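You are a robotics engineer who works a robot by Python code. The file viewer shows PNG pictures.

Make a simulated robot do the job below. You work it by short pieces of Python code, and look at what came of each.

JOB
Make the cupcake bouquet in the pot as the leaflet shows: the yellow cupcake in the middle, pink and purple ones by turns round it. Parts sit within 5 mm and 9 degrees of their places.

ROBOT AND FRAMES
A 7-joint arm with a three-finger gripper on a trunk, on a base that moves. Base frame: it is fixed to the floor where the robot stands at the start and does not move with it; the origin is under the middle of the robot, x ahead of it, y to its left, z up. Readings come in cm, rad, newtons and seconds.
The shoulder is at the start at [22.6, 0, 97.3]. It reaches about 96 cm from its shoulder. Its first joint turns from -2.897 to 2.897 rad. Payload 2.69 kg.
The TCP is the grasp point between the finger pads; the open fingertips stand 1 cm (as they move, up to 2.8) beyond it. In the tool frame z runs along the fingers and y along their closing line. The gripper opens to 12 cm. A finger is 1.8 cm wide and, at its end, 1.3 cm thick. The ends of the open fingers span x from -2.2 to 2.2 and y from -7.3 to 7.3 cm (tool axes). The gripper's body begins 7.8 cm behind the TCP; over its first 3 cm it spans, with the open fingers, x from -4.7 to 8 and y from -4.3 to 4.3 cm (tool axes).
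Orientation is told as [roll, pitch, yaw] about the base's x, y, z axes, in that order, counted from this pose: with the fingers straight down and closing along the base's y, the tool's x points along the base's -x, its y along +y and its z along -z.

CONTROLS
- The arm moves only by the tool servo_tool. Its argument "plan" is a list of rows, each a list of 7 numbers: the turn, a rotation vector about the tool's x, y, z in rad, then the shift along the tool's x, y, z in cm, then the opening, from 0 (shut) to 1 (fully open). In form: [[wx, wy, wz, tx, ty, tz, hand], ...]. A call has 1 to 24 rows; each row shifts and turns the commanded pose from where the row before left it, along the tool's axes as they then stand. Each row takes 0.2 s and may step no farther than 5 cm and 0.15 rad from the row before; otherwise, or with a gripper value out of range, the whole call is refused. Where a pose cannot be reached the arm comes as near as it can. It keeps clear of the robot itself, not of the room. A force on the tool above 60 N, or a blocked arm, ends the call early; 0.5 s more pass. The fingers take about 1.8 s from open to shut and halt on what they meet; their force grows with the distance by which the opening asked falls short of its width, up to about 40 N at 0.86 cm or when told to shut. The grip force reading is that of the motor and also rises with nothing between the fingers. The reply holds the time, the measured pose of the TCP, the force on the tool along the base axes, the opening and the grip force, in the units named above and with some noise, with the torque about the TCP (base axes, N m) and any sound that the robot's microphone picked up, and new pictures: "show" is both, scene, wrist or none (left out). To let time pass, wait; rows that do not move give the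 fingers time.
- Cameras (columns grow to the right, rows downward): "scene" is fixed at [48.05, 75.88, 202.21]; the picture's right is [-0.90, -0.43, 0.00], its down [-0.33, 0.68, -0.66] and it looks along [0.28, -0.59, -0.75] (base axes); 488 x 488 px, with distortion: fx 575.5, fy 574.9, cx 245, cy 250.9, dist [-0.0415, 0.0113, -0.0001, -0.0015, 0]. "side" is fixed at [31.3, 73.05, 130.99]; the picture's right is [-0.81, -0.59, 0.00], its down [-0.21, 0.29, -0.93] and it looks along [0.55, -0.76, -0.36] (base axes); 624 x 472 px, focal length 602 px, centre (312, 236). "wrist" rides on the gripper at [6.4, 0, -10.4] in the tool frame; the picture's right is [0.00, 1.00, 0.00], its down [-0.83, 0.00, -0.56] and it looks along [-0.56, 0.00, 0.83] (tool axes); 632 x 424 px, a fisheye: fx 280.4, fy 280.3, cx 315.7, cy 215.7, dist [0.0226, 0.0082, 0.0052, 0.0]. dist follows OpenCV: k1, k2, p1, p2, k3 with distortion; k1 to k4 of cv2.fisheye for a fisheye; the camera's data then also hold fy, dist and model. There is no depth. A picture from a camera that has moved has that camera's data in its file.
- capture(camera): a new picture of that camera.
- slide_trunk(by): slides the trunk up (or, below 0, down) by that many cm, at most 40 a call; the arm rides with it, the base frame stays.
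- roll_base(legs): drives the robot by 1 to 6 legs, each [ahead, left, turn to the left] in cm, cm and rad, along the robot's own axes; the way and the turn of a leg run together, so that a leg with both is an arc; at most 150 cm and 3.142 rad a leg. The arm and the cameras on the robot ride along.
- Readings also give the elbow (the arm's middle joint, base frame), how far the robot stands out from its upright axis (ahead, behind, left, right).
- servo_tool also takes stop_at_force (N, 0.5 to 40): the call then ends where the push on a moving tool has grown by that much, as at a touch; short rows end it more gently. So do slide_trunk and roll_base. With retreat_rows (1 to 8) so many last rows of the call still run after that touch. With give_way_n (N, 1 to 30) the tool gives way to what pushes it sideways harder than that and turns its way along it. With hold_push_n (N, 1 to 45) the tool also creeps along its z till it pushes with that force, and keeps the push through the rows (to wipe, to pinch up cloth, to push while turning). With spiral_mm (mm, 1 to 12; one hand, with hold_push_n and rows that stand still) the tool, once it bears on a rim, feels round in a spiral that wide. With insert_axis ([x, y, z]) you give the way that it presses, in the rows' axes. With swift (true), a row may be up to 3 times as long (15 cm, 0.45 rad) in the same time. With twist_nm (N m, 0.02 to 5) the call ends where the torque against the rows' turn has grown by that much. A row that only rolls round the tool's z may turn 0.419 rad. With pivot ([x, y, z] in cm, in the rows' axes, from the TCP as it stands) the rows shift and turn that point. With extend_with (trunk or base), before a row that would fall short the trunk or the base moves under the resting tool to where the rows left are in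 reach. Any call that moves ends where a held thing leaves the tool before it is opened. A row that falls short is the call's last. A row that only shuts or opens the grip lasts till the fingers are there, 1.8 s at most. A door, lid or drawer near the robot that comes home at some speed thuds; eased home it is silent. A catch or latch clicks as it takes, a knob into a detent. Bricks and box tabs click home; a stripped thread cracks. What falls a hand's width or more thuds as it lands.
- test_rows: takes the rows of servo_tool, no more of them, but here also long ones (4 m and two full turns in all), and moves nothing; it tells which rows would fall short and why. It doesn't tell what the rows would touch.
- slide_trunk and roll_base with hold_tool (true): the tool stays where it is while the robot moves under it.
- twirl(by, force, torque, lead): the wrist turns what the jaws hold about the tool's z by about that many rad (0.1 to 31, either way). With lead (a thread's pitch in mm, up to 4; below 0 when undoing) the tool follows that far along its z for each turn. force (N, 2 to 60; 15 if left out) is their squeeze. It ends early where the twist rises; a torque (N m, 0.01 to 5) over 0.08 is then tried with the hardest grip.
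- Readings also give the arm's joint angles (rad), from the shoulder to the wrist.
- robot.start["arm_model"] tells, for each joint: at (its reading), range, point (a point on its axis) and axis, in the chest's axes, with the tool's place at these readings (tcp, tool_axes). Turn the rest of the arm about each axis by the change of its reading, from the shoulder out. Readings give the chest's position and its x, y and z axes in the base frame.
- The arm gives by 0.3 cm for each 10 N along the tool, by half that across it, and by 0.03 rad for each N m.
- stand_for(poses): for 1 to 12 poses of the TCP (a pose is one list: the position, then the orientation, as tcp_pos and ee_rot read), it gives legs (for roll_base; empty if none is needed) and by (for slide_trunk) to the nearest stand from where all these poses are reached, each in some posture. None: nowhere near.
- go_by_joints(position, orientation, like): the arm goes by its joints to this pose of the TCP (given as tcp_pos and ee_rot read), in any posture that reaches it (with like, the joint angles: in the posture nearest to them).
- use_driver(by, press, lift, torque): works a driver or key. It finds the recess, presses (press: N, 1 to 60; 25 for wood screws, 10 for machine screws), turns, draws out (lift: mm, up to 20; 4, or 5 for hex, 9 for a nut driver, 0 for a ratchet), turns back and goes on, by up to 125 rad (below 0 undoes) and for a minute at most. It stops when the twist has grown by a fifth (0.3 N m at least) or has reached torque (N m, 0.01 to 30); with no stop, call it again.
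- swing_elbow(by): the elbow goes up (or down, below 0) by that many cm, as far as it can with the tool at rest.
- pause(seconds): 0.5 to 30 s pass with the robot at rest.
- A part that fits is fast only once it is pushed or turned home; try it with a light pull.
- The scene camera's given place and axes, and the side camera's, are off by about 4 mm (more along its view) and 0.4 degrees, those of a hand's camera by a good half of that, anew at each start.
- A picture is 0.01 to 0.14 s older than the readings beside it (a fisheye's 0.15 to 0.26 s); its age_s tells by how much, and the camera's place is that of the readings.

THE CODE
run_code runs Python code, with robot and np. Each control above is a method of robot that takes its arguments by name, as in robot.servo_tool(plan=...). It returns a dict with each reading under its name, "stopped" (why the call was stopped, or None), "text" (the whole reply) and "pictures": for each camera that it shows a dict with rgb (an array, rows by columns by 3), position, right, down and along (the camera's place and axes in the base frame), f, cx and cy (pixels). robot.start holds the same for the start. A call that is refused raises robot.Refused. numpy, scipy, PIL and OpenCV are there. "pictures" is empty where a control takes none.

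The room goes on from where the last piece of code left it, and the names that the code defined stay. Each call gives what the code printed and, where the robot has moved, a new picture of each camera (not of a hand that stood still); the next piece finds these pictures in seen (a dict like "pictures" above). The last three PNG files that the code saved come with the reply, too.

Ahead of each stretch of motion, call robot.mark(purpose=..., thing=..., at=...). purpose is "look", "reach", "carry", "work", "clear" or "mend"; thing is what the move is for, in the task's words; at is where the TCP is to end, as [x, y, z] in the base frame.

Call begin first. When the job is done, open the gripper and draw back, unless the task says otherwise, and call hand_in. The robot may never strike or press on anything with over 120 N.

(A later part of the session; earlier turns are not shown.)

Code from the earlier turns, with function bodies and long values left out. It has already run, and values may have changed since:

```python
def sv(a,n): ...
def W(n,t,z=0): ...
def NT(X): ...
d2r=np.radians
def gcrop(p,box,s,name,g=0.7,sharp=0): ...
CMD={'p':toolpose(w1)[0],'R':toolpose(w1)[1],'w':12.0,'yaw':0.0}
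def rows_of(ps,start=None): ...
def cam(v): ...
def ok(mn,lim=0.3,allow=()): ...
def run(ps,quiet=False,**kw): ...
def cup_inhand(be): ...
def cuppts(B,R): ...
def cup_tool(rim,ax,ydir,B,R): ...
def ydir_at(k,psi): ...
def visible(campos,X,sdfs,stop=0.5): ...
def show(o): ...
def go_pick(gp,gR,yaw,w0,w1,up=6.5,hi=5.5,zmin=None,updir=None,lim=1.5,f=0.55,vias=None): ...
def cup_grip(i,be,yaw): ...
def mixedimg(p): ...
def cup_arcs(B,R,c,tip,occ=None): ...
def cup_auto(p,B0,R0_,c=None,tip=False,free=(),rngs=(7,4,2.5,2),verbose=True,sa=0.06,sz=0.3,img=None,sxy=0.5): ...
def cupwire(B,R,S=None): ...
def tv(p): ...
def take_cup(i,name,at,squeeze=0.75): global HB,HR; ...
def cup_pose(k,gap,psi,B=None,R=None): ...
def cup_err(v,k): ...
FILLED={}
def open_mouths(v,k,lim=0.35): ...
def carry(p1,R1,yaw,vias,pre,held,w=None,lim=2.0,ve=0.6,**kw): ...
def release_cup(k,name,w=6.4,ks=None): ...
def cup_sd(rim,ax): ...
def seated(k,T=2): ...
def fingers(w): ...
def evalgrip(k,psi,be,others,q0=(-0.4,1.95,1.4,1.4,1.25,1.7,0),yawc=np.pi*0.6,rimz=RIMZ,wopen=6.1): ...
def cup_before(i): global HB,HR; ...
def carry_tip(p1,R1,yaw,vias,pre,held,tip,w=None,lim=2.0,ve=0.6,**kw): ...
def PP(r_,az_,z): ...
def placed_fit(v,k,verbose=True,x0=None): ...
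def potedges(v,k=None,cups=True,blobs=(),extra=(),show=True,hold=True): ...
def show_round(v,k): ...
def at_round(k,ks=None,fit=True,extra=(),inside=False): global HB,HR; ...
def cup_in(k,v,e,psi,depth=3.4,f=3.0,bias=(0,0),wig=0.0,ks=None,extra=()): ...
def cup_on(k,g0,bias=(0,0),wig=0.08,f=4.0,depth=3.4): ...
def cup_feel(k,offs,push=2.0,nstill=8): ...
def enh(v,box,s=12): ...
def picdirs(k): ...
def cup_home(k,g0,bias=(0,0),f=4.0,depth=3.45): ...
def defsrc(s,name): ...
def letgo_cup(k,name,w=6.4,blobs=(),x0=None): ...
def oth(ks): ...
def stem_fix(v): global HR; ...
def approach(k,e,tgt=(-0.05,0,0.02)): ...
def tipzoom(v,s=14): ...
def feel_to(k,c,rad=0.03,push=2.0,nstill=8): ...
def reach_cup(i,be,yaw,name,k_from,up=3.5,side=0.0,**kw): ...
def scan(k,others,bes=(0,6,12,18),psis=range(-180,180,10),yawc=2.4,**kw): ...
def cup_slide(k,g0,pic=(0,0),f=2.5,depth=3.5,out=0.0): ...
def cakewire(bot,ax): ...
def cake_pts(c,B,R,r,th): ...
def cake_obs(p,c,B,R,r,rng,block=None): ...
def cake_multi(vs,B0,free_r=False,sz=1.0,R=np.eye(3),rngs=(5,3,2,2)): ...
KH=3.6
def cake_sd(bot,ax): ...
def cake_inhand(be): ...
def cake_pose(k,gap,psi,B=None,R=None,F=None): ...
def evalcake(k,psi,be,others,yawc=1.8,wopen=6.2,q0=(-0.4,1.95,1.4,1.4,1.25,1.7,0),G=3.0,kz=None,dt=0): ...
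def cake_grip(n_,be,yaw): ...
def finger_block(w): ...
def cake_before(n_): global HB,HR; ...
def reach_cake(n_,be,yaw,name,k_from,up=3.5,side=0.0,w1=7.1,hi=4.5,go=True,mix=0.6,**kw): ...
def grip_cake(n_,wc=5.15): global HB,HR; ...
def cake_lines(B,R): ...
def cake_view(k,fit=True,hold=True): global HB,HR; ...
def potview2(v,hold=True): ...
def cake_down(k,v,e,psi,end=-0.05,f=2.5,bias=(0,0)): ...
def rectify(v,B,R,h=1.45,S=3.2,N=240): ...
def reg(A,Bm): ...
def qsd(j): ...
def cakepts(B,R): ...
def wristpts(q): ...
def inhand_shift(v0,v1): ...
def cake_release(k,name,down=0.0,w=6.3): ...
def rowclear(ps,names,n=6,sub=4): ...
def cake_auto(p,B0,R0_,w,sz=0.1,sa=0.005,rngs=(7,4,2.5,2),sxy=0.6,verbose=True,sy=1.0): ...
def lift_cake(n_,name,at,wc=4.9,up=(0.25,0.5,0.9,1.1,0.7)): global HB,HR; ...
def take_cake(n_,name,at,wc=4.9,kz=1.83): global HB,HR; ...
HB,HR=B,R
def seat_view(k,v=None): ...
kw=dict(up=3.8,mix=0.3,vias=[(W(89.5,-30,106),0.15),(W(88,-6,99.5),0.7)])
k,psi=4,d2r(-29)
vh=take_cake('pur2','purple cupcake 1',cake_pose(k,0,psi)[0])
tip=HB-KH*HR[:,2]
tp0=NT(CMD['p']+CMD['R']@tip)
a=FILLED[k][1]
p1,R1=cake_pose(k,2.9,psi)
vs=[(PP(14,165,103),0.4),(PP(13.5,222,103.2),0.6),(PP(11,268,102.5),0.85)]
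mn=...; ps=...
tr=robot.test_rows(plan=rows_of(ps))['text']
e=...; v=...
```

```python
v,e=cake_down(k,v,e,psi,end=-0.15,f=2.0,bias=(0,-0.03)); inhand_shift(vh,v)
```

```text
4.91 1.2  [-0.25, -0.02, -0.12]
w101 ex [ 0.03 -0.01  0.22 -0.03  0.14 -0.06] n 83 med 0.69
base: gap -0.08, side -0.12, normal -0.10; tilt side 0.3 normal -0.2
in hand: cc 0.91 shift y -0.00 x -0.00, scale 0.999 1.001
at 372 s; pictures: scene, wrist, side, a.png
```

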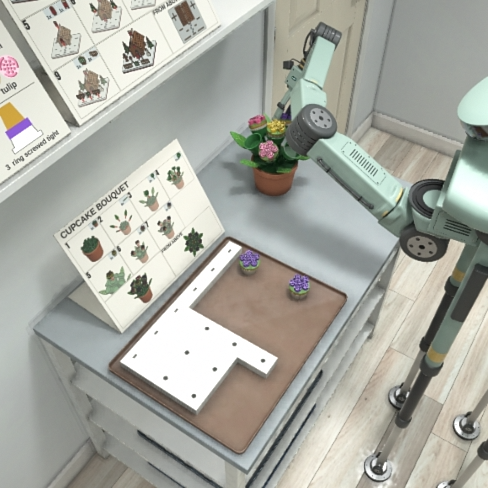

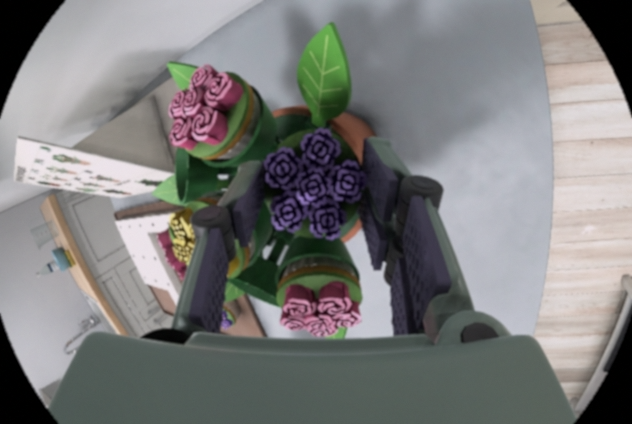

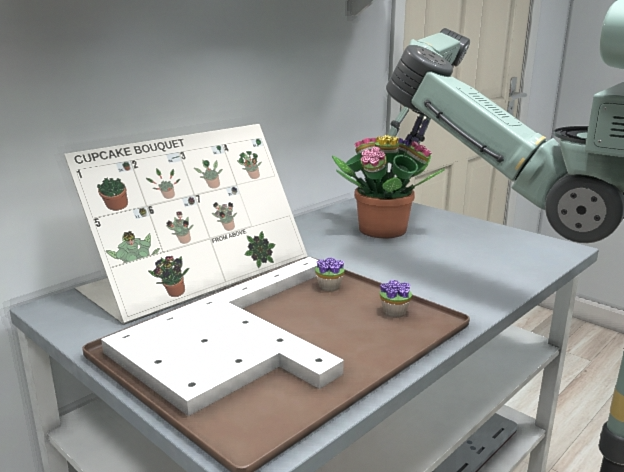

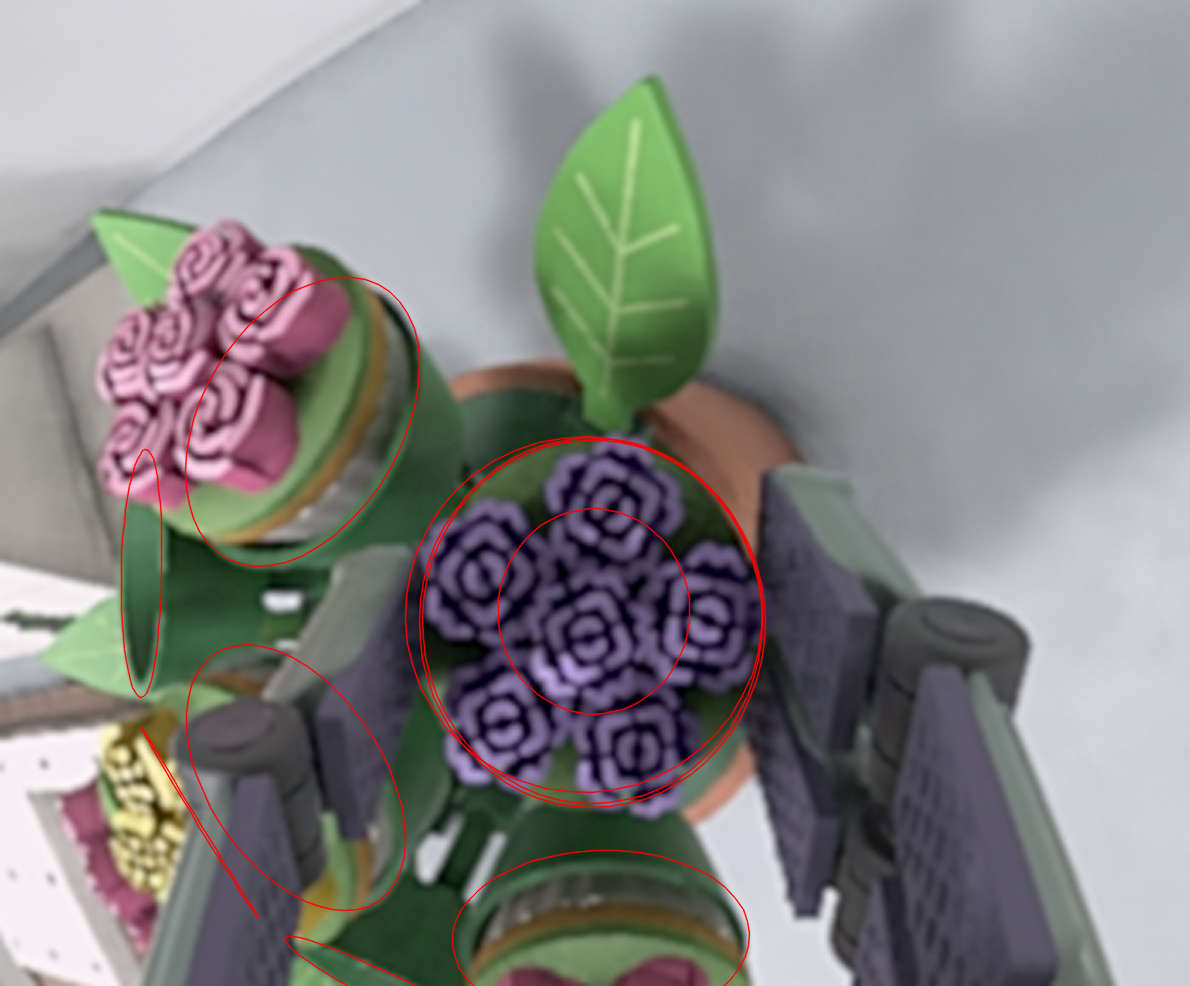

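```python
v=cake_release(k,'purple cupcake 1',w=6.2)
kw=dict(up=4.2,mix=0.4,vias=[(W(95,-42,107.3),0.15),(W(85,-27,106),0.45),(W(77,-7,97),0.85)])
ps,mn=reach_cake('pur3',3,100,'purple cupcake 2',4,go=False,lim=2.2,**kw); print(rowclear(ps,['q4'],8),rowclear(ps,['q3','qNone','q5'],10)); print(robot.test_rows(plan=rows_of(ps))['text'][:200])
```

```text
6.19 0.1 [-0.1, -0.4, 1.0]
w102 ex [ 0.06 -0.02  0.18 -0.07  0.17 -0.05] n 71 med 0.70
in hand: cc 0.90 shift y 0.00 x -0.07, scale 1.083 0.999
22 rows; ikerr 0.00 q_end [-1.74  1.63  1.31  2.49  1.36  1.73  0.63] margin [1.12 0.03 0.96 0.08 1.39 0.01 2.12] elbow z min 103 near: [('fing-q4', 0.3, 0), ('fing-pur3', 0.9, 18), ('fing-u4', 0.9, 0), ('fing-qNone', 1.3, 0), ('fing-f4', 1.4, 0), ('fing-q5', 1.4, 0), ('fing-uNone', 1.6, 0), ('fing-u5', 2.1, 0)]
[0.3, 0.46, 1.9, 3.27, 6.02, 9.0, 9.0, 9.0] [1.21, 2.08, 2.88, 2.88, 3.1, 3.5, 4.94, 7.42, 9.0, 9.0]
every row is in reach
at 374 s; pictures: scene, wrist, side, a.png
```

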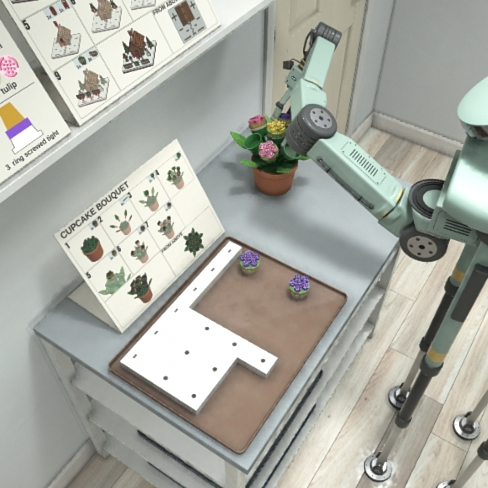

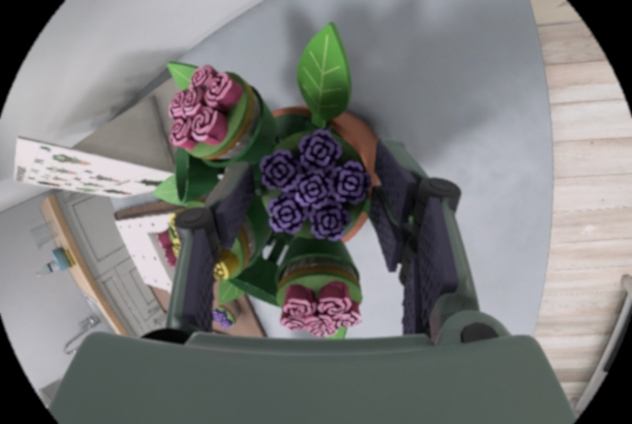

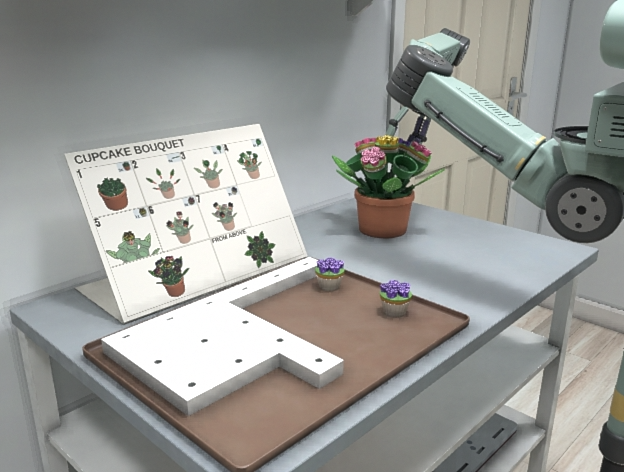

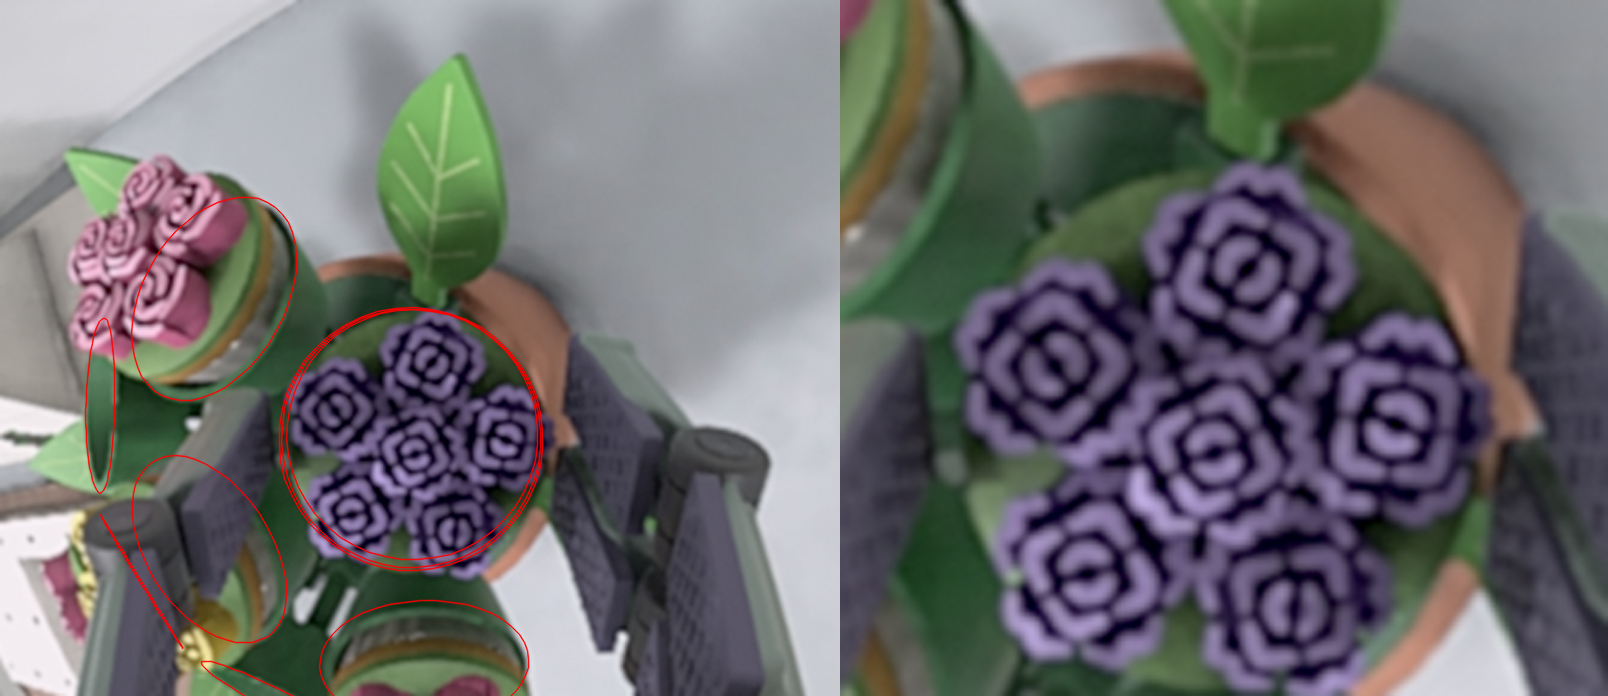

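```python
kw=dict(up=4.2,mix=0.4,vias=[(W(96,-41.5,107.4),0.15),(W(88,-26,106.5),0.45),(W(79.5,-5.5,97),0.85)])
ps,mn=reach_cake('pur3',3,100,'purple cupcake 2',4,go=False,lim=2.2,**kw); rc=rowclear(ps,['q3','qNone','q5','q1'],10); print(rc); tr=robot.test_rows(plan=rows_of(ps))['text']; print(tr[:200])
if min(rc)>1.1 and 'every row' in tr: print(reach_cake('pur3',3,100,'purple cupcake 2',4,**kw))
```

```text
22 rows; ikerr 0.00 q_end [-1.75  1.65  1.31  2.49  1.35  1.7   0.64] margin [1.11 0.03 0.95 0.08 1.39 0.01 2.15] elbow z min 105 near: [('fing-q4', 0.3, 0), ('fing-u4', 0.9, 0), ('fing-pur3', 0.9, 18), ('fing-qNone', 1.3, 0), ('fing-f4', 1.4, 0), ('fing-q5', 1.4, 0), ('fing-uNone', 1.6, 0), ('fing-u5', 2.1, 0)]
[1.21, 2.08, 2.83, 2.89, 2.99, 2.9, 3.51, 5.4, 6.74, 8.99]
every row is in reach
22 rows; ikerr 0.00 q_end [-1.75  1.65  1.31  2.49  1.35  1.7   0.64] margin [1.11 0.03 0.95 0.08 1.39 0.01 2.15] elbow z min 105 near: [('fing-q4', 0.3, 0), ('fing-u4', 0.9, 0), ('fing-pur3', 0.9, 18), ('fing-qNone', 1.3, 0), ('fing-f4', 1.4, 0), ('fing-q5', 1.4, 0)]
t 378.0 stop:  | tcp [74.74 -0.55 87.6 ] F [0.0, 0.7, -0.6] w 7.08 gf 0.0 q [-1.78  1.75  1.34  2.49  1.31  1.61  0.66] el [ 43.67  15.9  110.11] trunk 0.3
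    ['mean force: [0.14, 0.18, -0.09]']
    off cmd (n,t,z) [ 0.01  0.03 -0.18] deg [-0.18  0.02  0.26]
    servo err [ 0.01  0.03 -0.18] [-0.18  0.02  0.26]
cake top [-0.3  -0.03  1.68] beta 2.8 side 0.1 sy 1.000 n 64 med 0.14
   expected [-0.18  0.09  1.66] w103
True
at 378 s; pictures: scene, wrist, side, a.png
```

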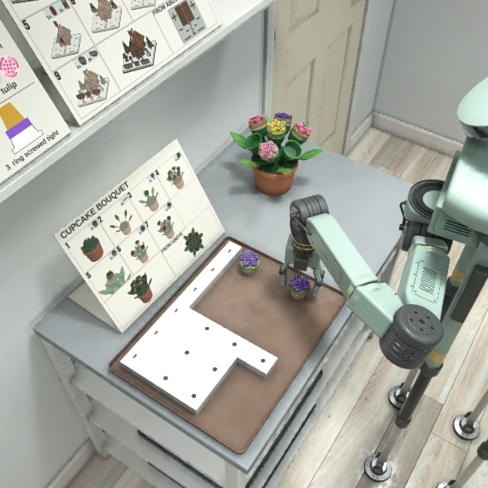

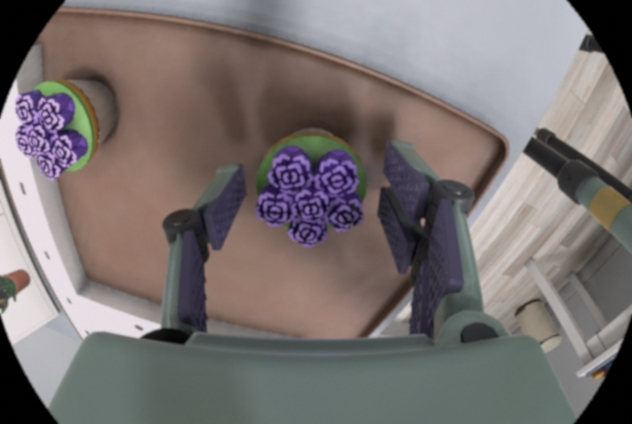

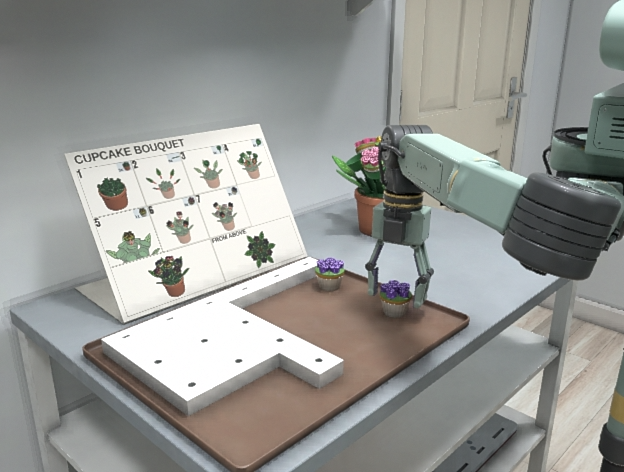

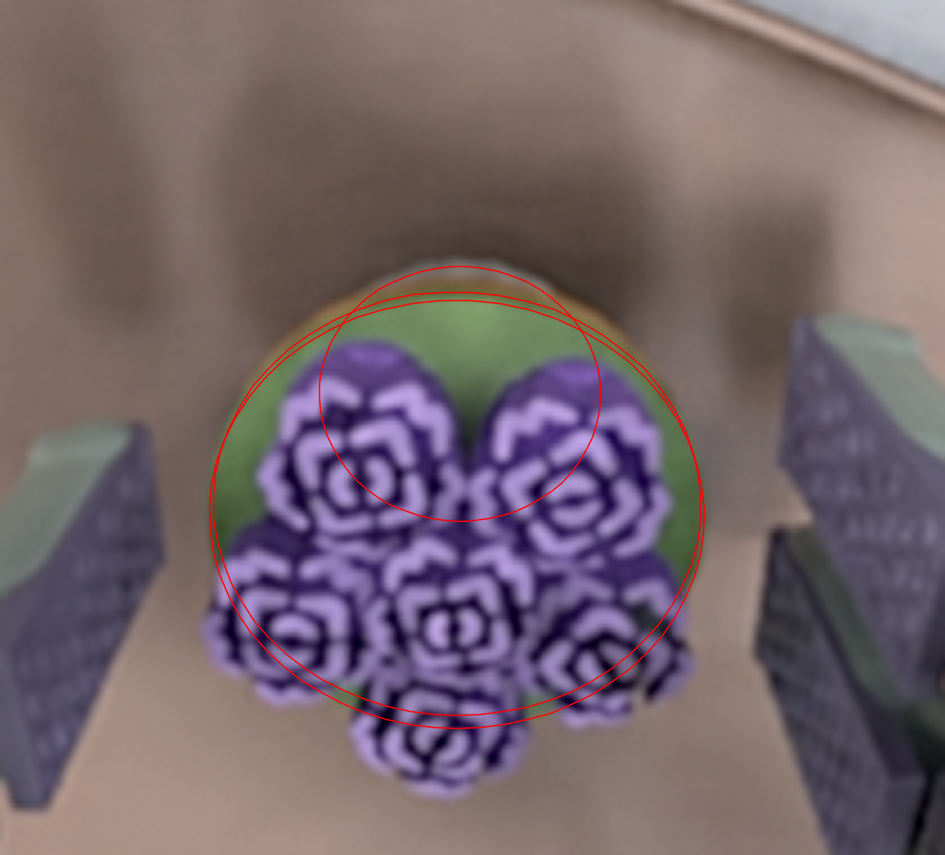

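```python
k,psi=2,d2r(29)
vh=take_cake('pur3','purple cupcake 2',cake_pose(k,0,psi)[0])
tip=HB-KH*HR[:,2]; tp0=NT(CMD['p']+CMD['R']@tip); a=FILLED[k][1]; p1,R1=cake_pose(k,2.9,psi)
ps,mn=carry_tip(p1,R1,d2r(98),[(W(tp0[0]+1.2,tp0[1]-1.8,90),0.02),(W(84,-15,99),0.45),(PP(13,150,102.3),0.88)],[1.2*a],cakepts(HB,HR),tip,lim=2.5)
tr=robot.test_rows(plan=rows_of(ps))['text']; print(tr[:200])
if ok(mn,lim=0.55) and np.linalg.norm(HB-[-0.2,0.07,1.83])<0.25 and 'every row' in tr and min(mn[('held',x)][0] for x in('q1','q3','f2','f3'))>1.5:
    r=run(ps); v,e=cake_view(k); inhand_shift(vh,v)
```

```text
grip 4.96 2.1 F [-0.3, -0.2, 0.5]
4.96 1.4  [-0.01, 0.15, -0.25]

cake top [-0.2   0.07  1.83] beta 2.8 side 0.1 sy 0.924 n 40 med 0.10
17 rows; ikerr 0.00 q_end [-0.81  1.97  1.06  2.23  1.43  1.52 -0.11] margin [1.1  0.04 1.35 0.13 1.43 0.34 2.33] elbow z min 113 near: [('held-u2', 0.7, 13), ('held-u1', 2.3, 13), ('held-u3', 2.4, 13)]
every row is in reach
t 385.1 stop:  | tcp [ 92.65 -30.84 104.91] F [0.2, 0.0, 0.6] w 4.96 gf 2.0 q [-0.78  1.92  1.03  2.23  1.46  1.59 -0.12] el [ 74.85   5.75 117.28] trunk 0.3
    ['mean force: [0.28, 0.19, -0.2]']
    off cmd (n,t,z) [-0.13 -0.08  0.09] deg [ 0.2   0.03 -0.13]
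    servo err [-0.13 -0.08  0.09] [ 0.2   0.03 -0.13]
w105 ex [ 0.09 -0.05  0.09 -0.05  0.02  0.  ] n 75 med 0.31
base: gap 3.02, side 0.16, normal 0.02; tilt side 0.0 normal 0.1
in hand: cc 0.94 shift y 0.00 x -0.00, scale 1.000 1.000
at 385 s; pictures: scene, wrist, side, b.png, a.png
```

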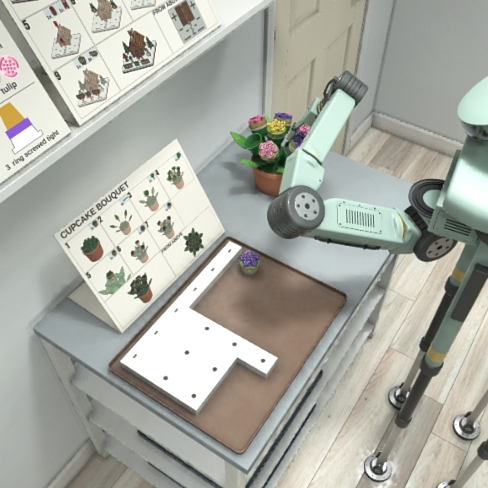

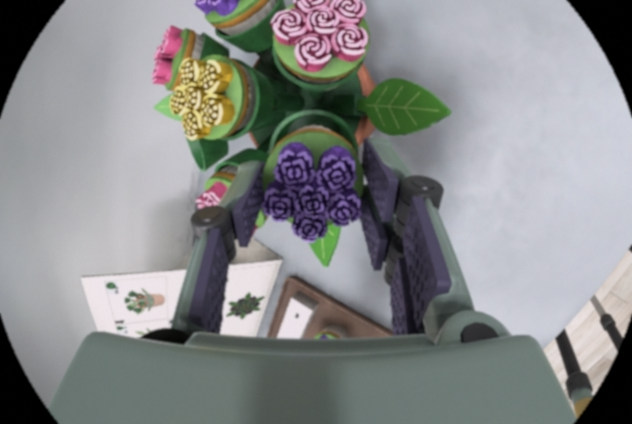

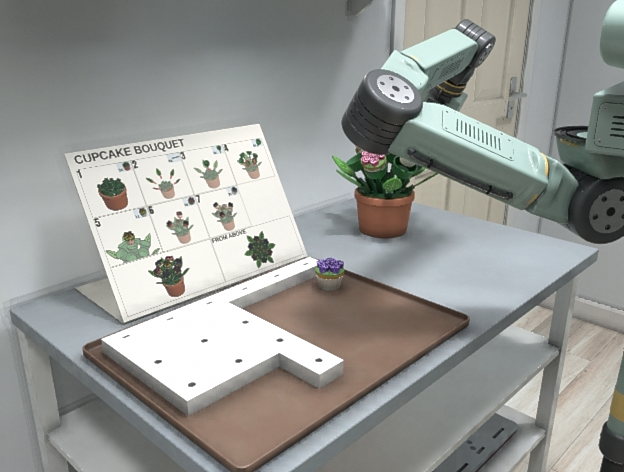

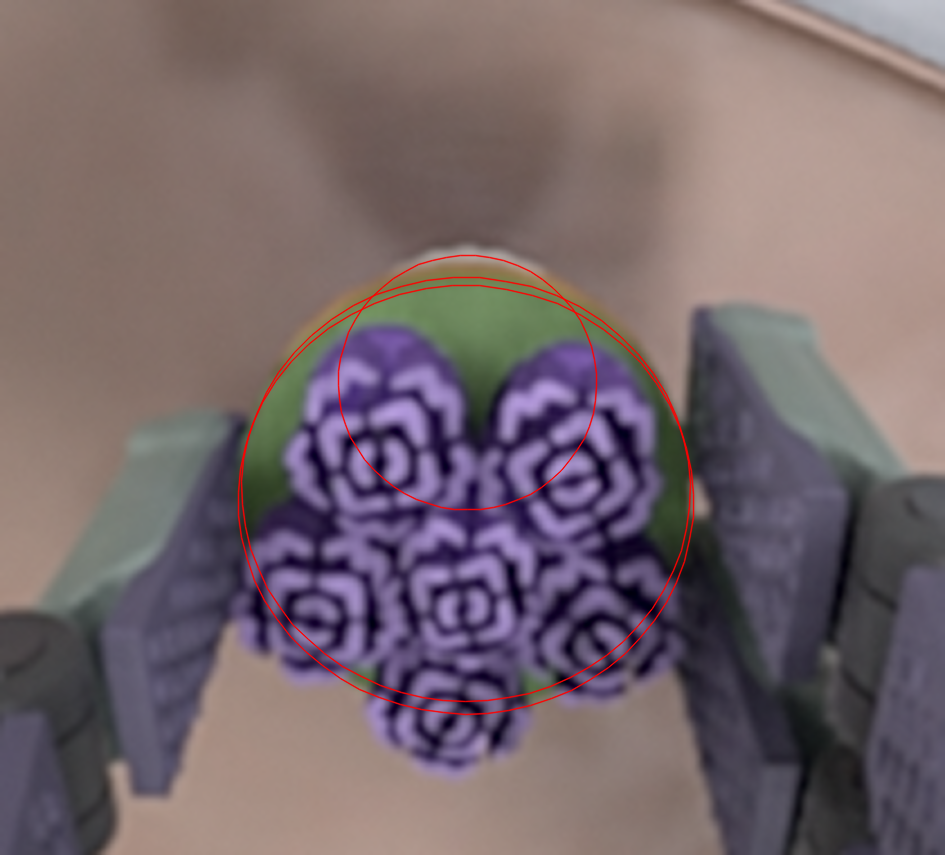

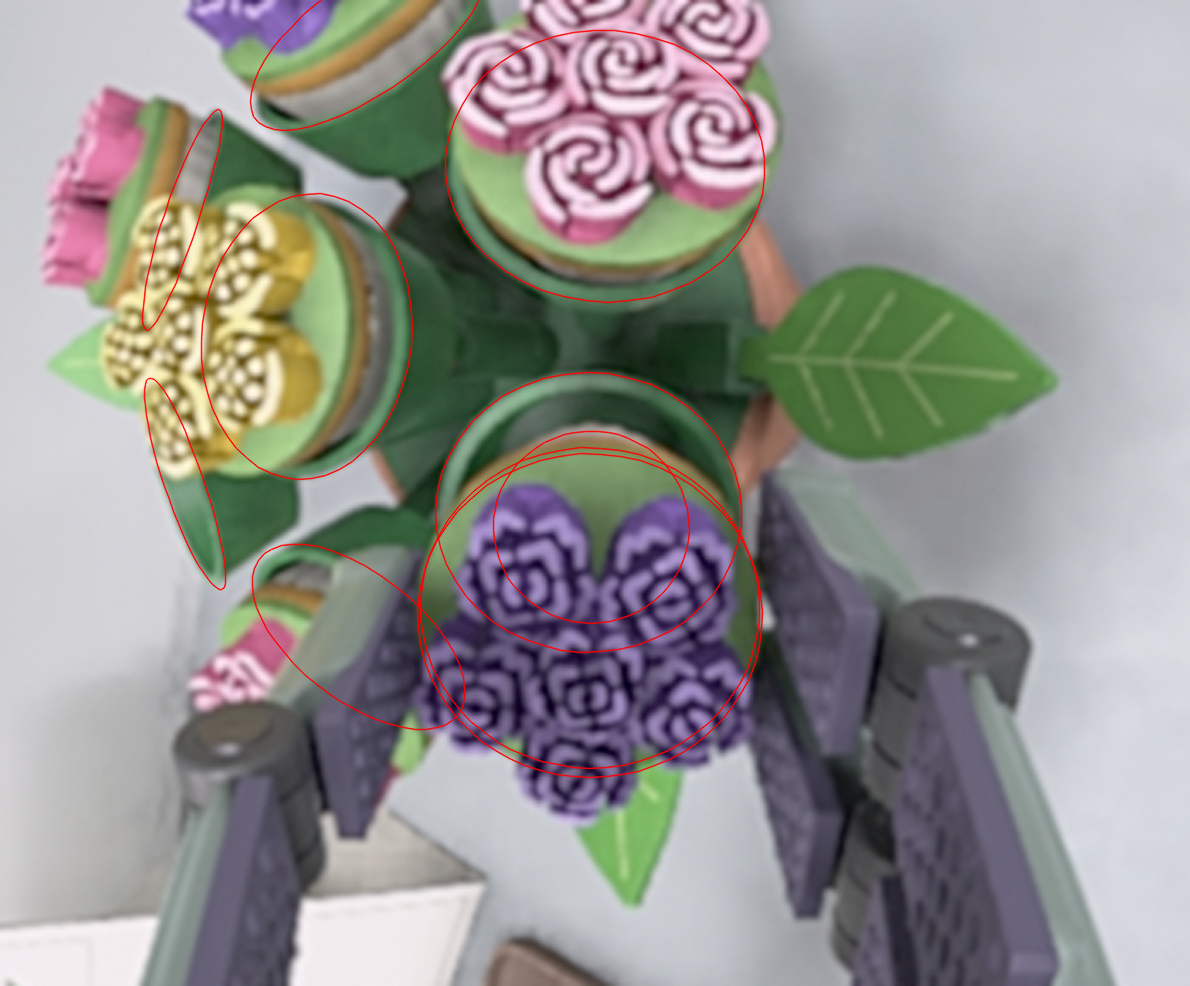

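```python
v,e=cake_down(k,v,e,psi,end=-0.17,f=2.0,bias=(0,-0.03)); inhand_shift(vh,v)
```

```text
t 387.6 stop: stopped in row 10: the force on the tool changed by as much  | tcp [ 94.08 -30.97 102.45] F [0.4, -0.6, 0.9] w 4.96 gf 1.4 q [-0.76  1.88  1.1   2.24  1.54  1.56 -0.12] el [ 75.44   5.62 115.88] trunk 0.3
    off cmd (n,t,z) [0.1  0.19 0.11] deg [-0.16 -0.16 -0.1 ]
4.96 1.4 [0.4, -0.6, 0.9]
w106 ex [ 0.17  0.07  0.14 -0.08  0.02  0.  ] n 65 med 0.46
base: gap -0.08, side -0.07, normal 0.02; tilt side -0.2 normal -0.2
in hand: cc 0.94 shift y -0.02 x 0.01, scale 1.007 1.017
at 388 s; pictures: scene, wrist, side, a.png
```

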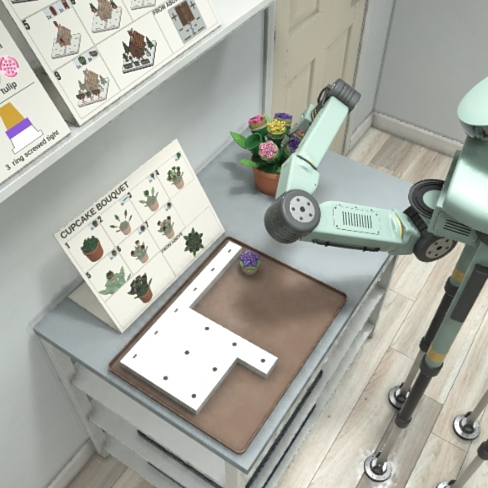

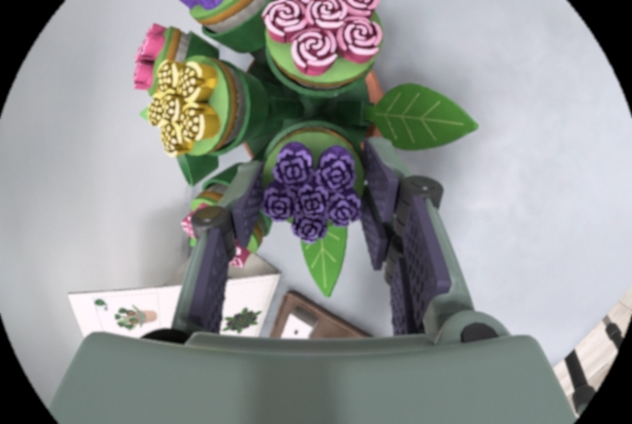

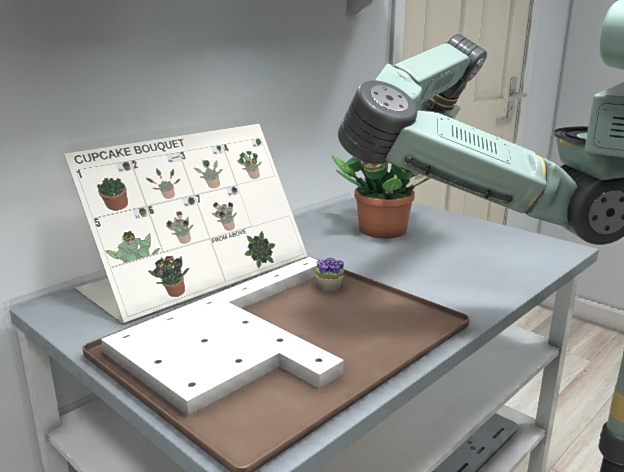

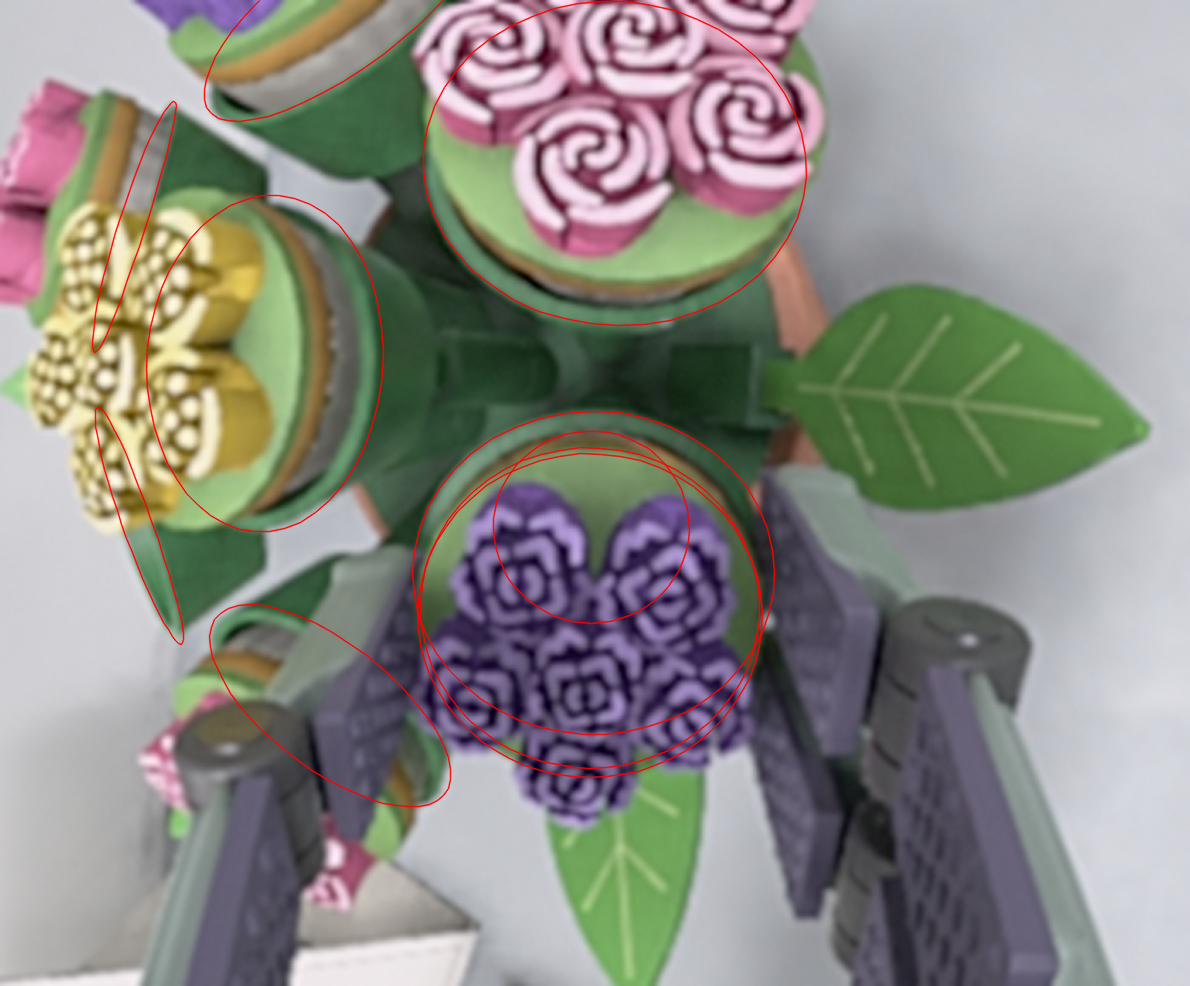

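```python
v=cake_release(k,'purple cupcake 2',w=6.2)
kw=dict(up=4.0,mix=0.2,vias=[(W(89,-19,104.5),0.3),(W(88,-5,97),0.8)])
for yaw_ in(0,15):
    ps,mn=reach_cake('pur1',14,yaw_,'purple cupcake 3',2,go=False,lim=2.2,**kw); print(rowclear(ps,['q2'],8),rowclear(ps,['q3','qNone','q1'],10)); print(robot.test_rows(plan=rows_of(ps))['text'][:200])
```

```text
6.23 0.1 [-0.2, -0.1, -0.1]
w107 ex [ 0.05  0.14  0.09 -0.07  0.02  0.  ] n 18 med 0.55
in hand: cc 0.93 shift y 0.14 x -0.17, scale 1.087 1.012
21 rows; ikerr 0.00 q_end [-1.5   1.56  1.35  2.27  1.61  1.57  2.38] margin [1.36 0.26 1.22 0.24 1.24 0.26 0.62] elbow z min 103 near: [('fing-q2', 0.3, 0), ('fing-pur1', 0.6, 17), ('fing-q1', 0.8, 0), ('fing-u2', 1.1, 0), ('fing-qNone', 1.3, 0), ('fing-u1', 1.6, 0), ('fing-f3', 1.8, 0), ('fing-uNone', 1.8, 0)]
[0.29, 0.46, 1.95, 3.09, 4.7, 6.49, 8.12, 9.0] [0.77, 1.7, 2.97, 3.46, 3.99, 4.84, 5.89, 7.11, 8.54, 9.0]
every row is in reach
20 rows; ikerr 0.00 q_end [-1.47  1.61  1.37  2.28  1.63  1.58  2.07] margin [1.39 0.26 1.19 0.25 1.22 0.25 0.92] elbow z min 104 near: [('fing-q2', 0.3, 0), ('fing-pur1', 0.6, 16), ('fing-q1', 0.8, 0), ('fing-u2', 1.1, 0), ('fing-qNone', 1.3, 0), ('fing-u1', 1.6, 0), ('fing-f3', 1.8, 0), ('fing-uNone', 1.8, 0), ('fing-foam', 2.1, 16)]
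[0.29, 0.43, 1.9, 3.13, 5.03, 7.14, 9.0, 9.0] [0.77, 1.69, 2.93, 3.43, 4.1, 5.15, 6.43, 7.9, 9.0, 9.0]
every row is in reach
at 390 s; pictures: scene, wrist, side, a.png
```

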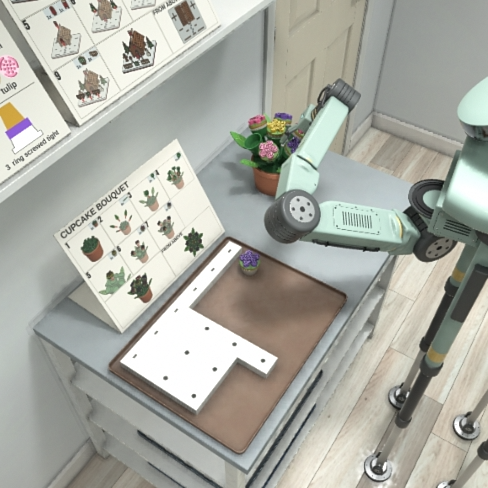

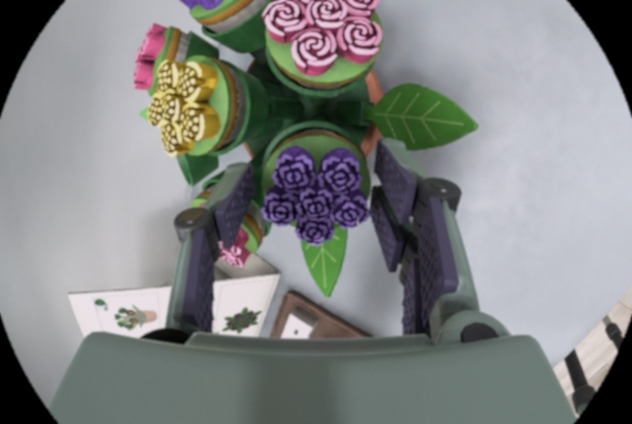

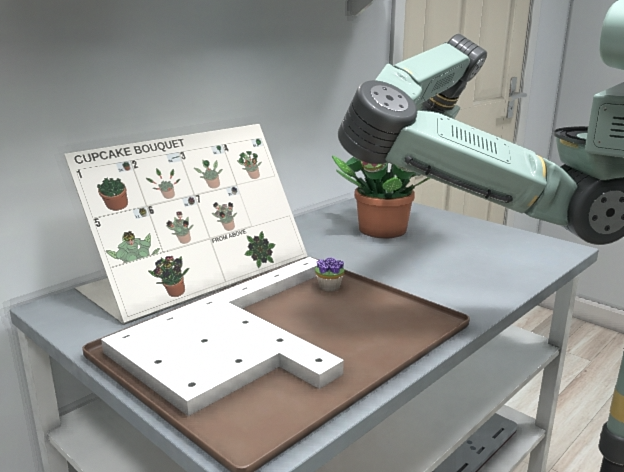

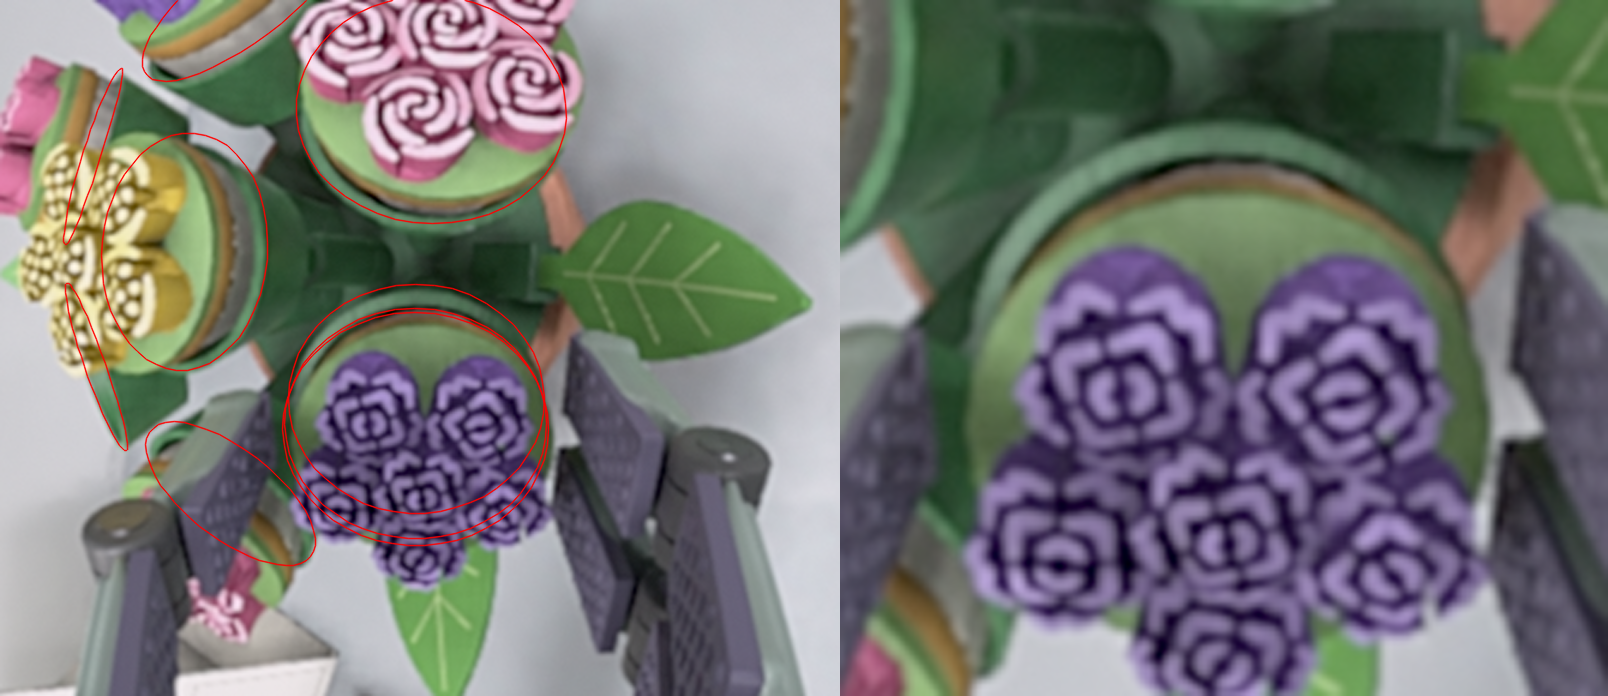

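```python
print(reach_cake('pur1',14,12,'purple cupcake 3',2,side=0.03,**kw))
```

```text
20 rows; ikerr 0.00 q_end [-1.48  1.6   1.37  2.28  1.62  1.58  2.13] margin [1.38 0.26 1.2  0.24 1.22 0.25 0.86] elbow z min 104 near: [('fing-q2', 0.3, 0), ('fing-pur1', 0.6, 16), ('fing-q1', 0.8, 0), ('fing-u2', 1.1, 0), ('fing-qNone', 1.3, 0)]
t 393.6 stop:  | tcp [88.97 -0.31 87.65] F [0.4, -0.4, 0.1] w 7.08 gf 0.0 q [-1.47  1.54  1.33  2.28  1.64  1.64  2.13] el [ 54.09  17.36 102.73] trunk 0.3
    ['mean force: [-0.07, 0.12, -0.08]']
    off cmd (n,t,z) [-0.02 -0.07 -0.12] deg [-0.18 -0.1  -0.09]
    servo err [-0.02 -0.07 -0.12] [-0.18 -0.1  -0.09]
cake top [-0.52  0.09  1.83] beta 14.0 side -0.2 sy 1.000 n 67 med 0.21
   expected [-0.26  0.14  1.74] w108
True
at 394 s; pictures: scene, wrist, side, a.png
```

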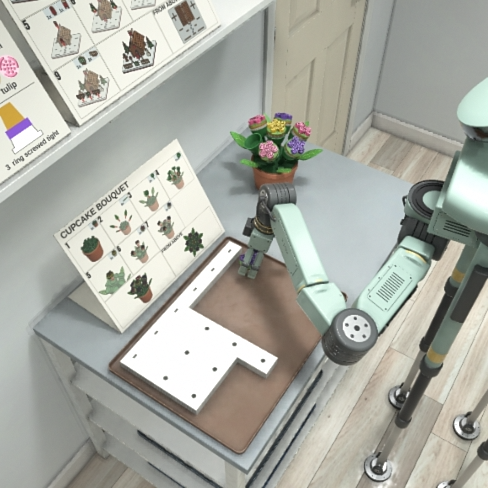

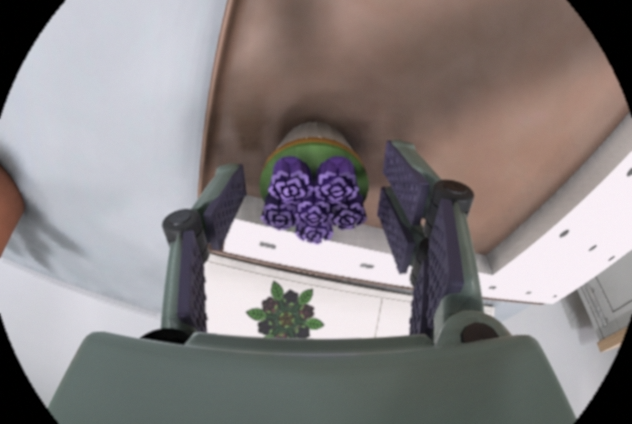

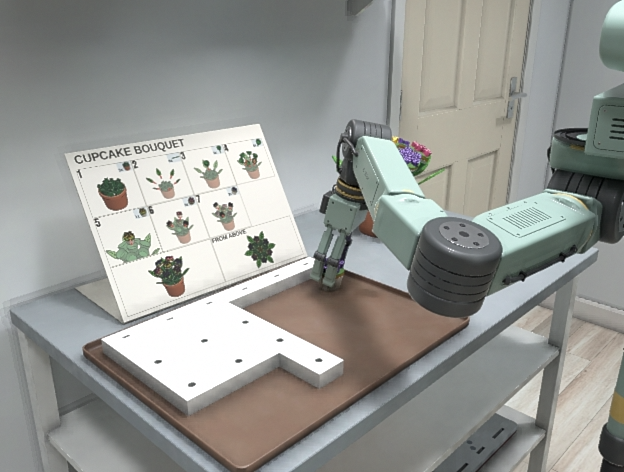

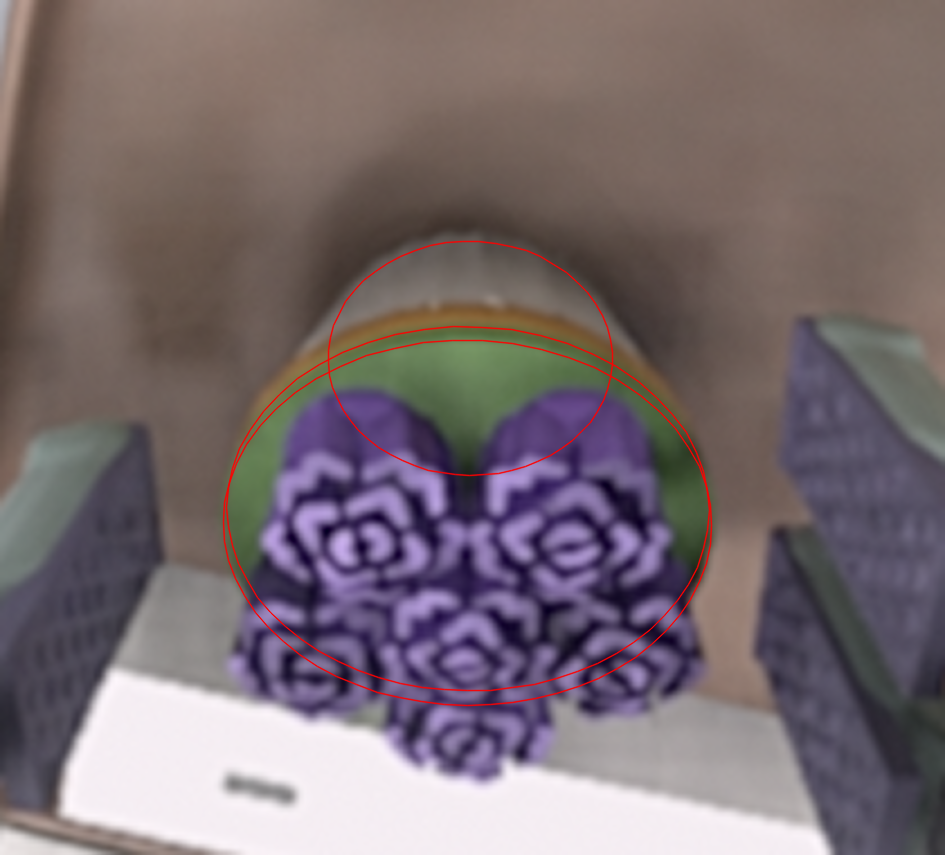

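```python
k,psi=0,d2r(28)
vh=take_cake('pur1','purple cupcake 3',cake_pose(k,0,psi)[0])
sv(gcrop(cam(vh),(220,225,350,340),8,None,sharp=1,g=0.8),'a.png')
tip=HB-KH*HR[:,2]; tp0=NT(CMD['p']+CMD['R']@tip); a=FILLED[k][1]; p1,R1=cake_pose(k,2.9,psi); print(NT(p1+R1@tip),NT(p1))
for vs in([(PP(16.5,95,102.8),0.55),(PP(12.5,60,102.8),0.85)],[(PP(15.5,92,103),0.5),(PP(12,58,102.8),0.8)]):
    ps,mn=carry_tip(p1,R1,d2r(-20),[(W(tp0[0]+0.8,tp0[1]-1.2,91),0.02),(W(95,-9,100),0.3)]+vs,[1.0*a],cakepts(HB,HR),tip,lim=2.5)
    print(robot.test_rows(plan=rows_of(ps))['text'][:400])
```

```text
grip 4.92 1.4 F [0.7, 0.2, -1.0]
4.92 2.1  [-0.23, -0.15, -0.13]
cake top [-0.25  0.06  1.84] beta 14.0 side -0.2 sy 0.921 n 39 med 0.09
[107.22 -27.76 100.2 ] [108.42 -25.61 104.97]
17 rows; ikerr 0.00 q_end [-0.53  1.77  1.22  1.2   1.04  1.77  2.63] margin [1.42 0.28 1.33 0.33 1.33 0.16 0.35] elbow z min 106 near: [('held-u0', 0.7, 13), ('held-u1', 2.3, 13), ('held-u5', 2.4, 13), ('arm-shelf', 2.5, 8)]
every row is in reach
17 rows; ikerr 0.00 q_end [-0.53  1.77  1.22  1.2   1.04  1.78  2.63] margin [1.42 0.26 1.33 0.33 1.33 0.18 0.36] elbow z min 106 near: [('held-u0', 0.7, 13), ('arm-shelf', 2.0, 8), ('held-u1', 2.3, 13), ('held-u5', 2.4, 13)]
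every row is in reach
at 397 s; pictures: scene, wrist, side, b.png, a.png
```

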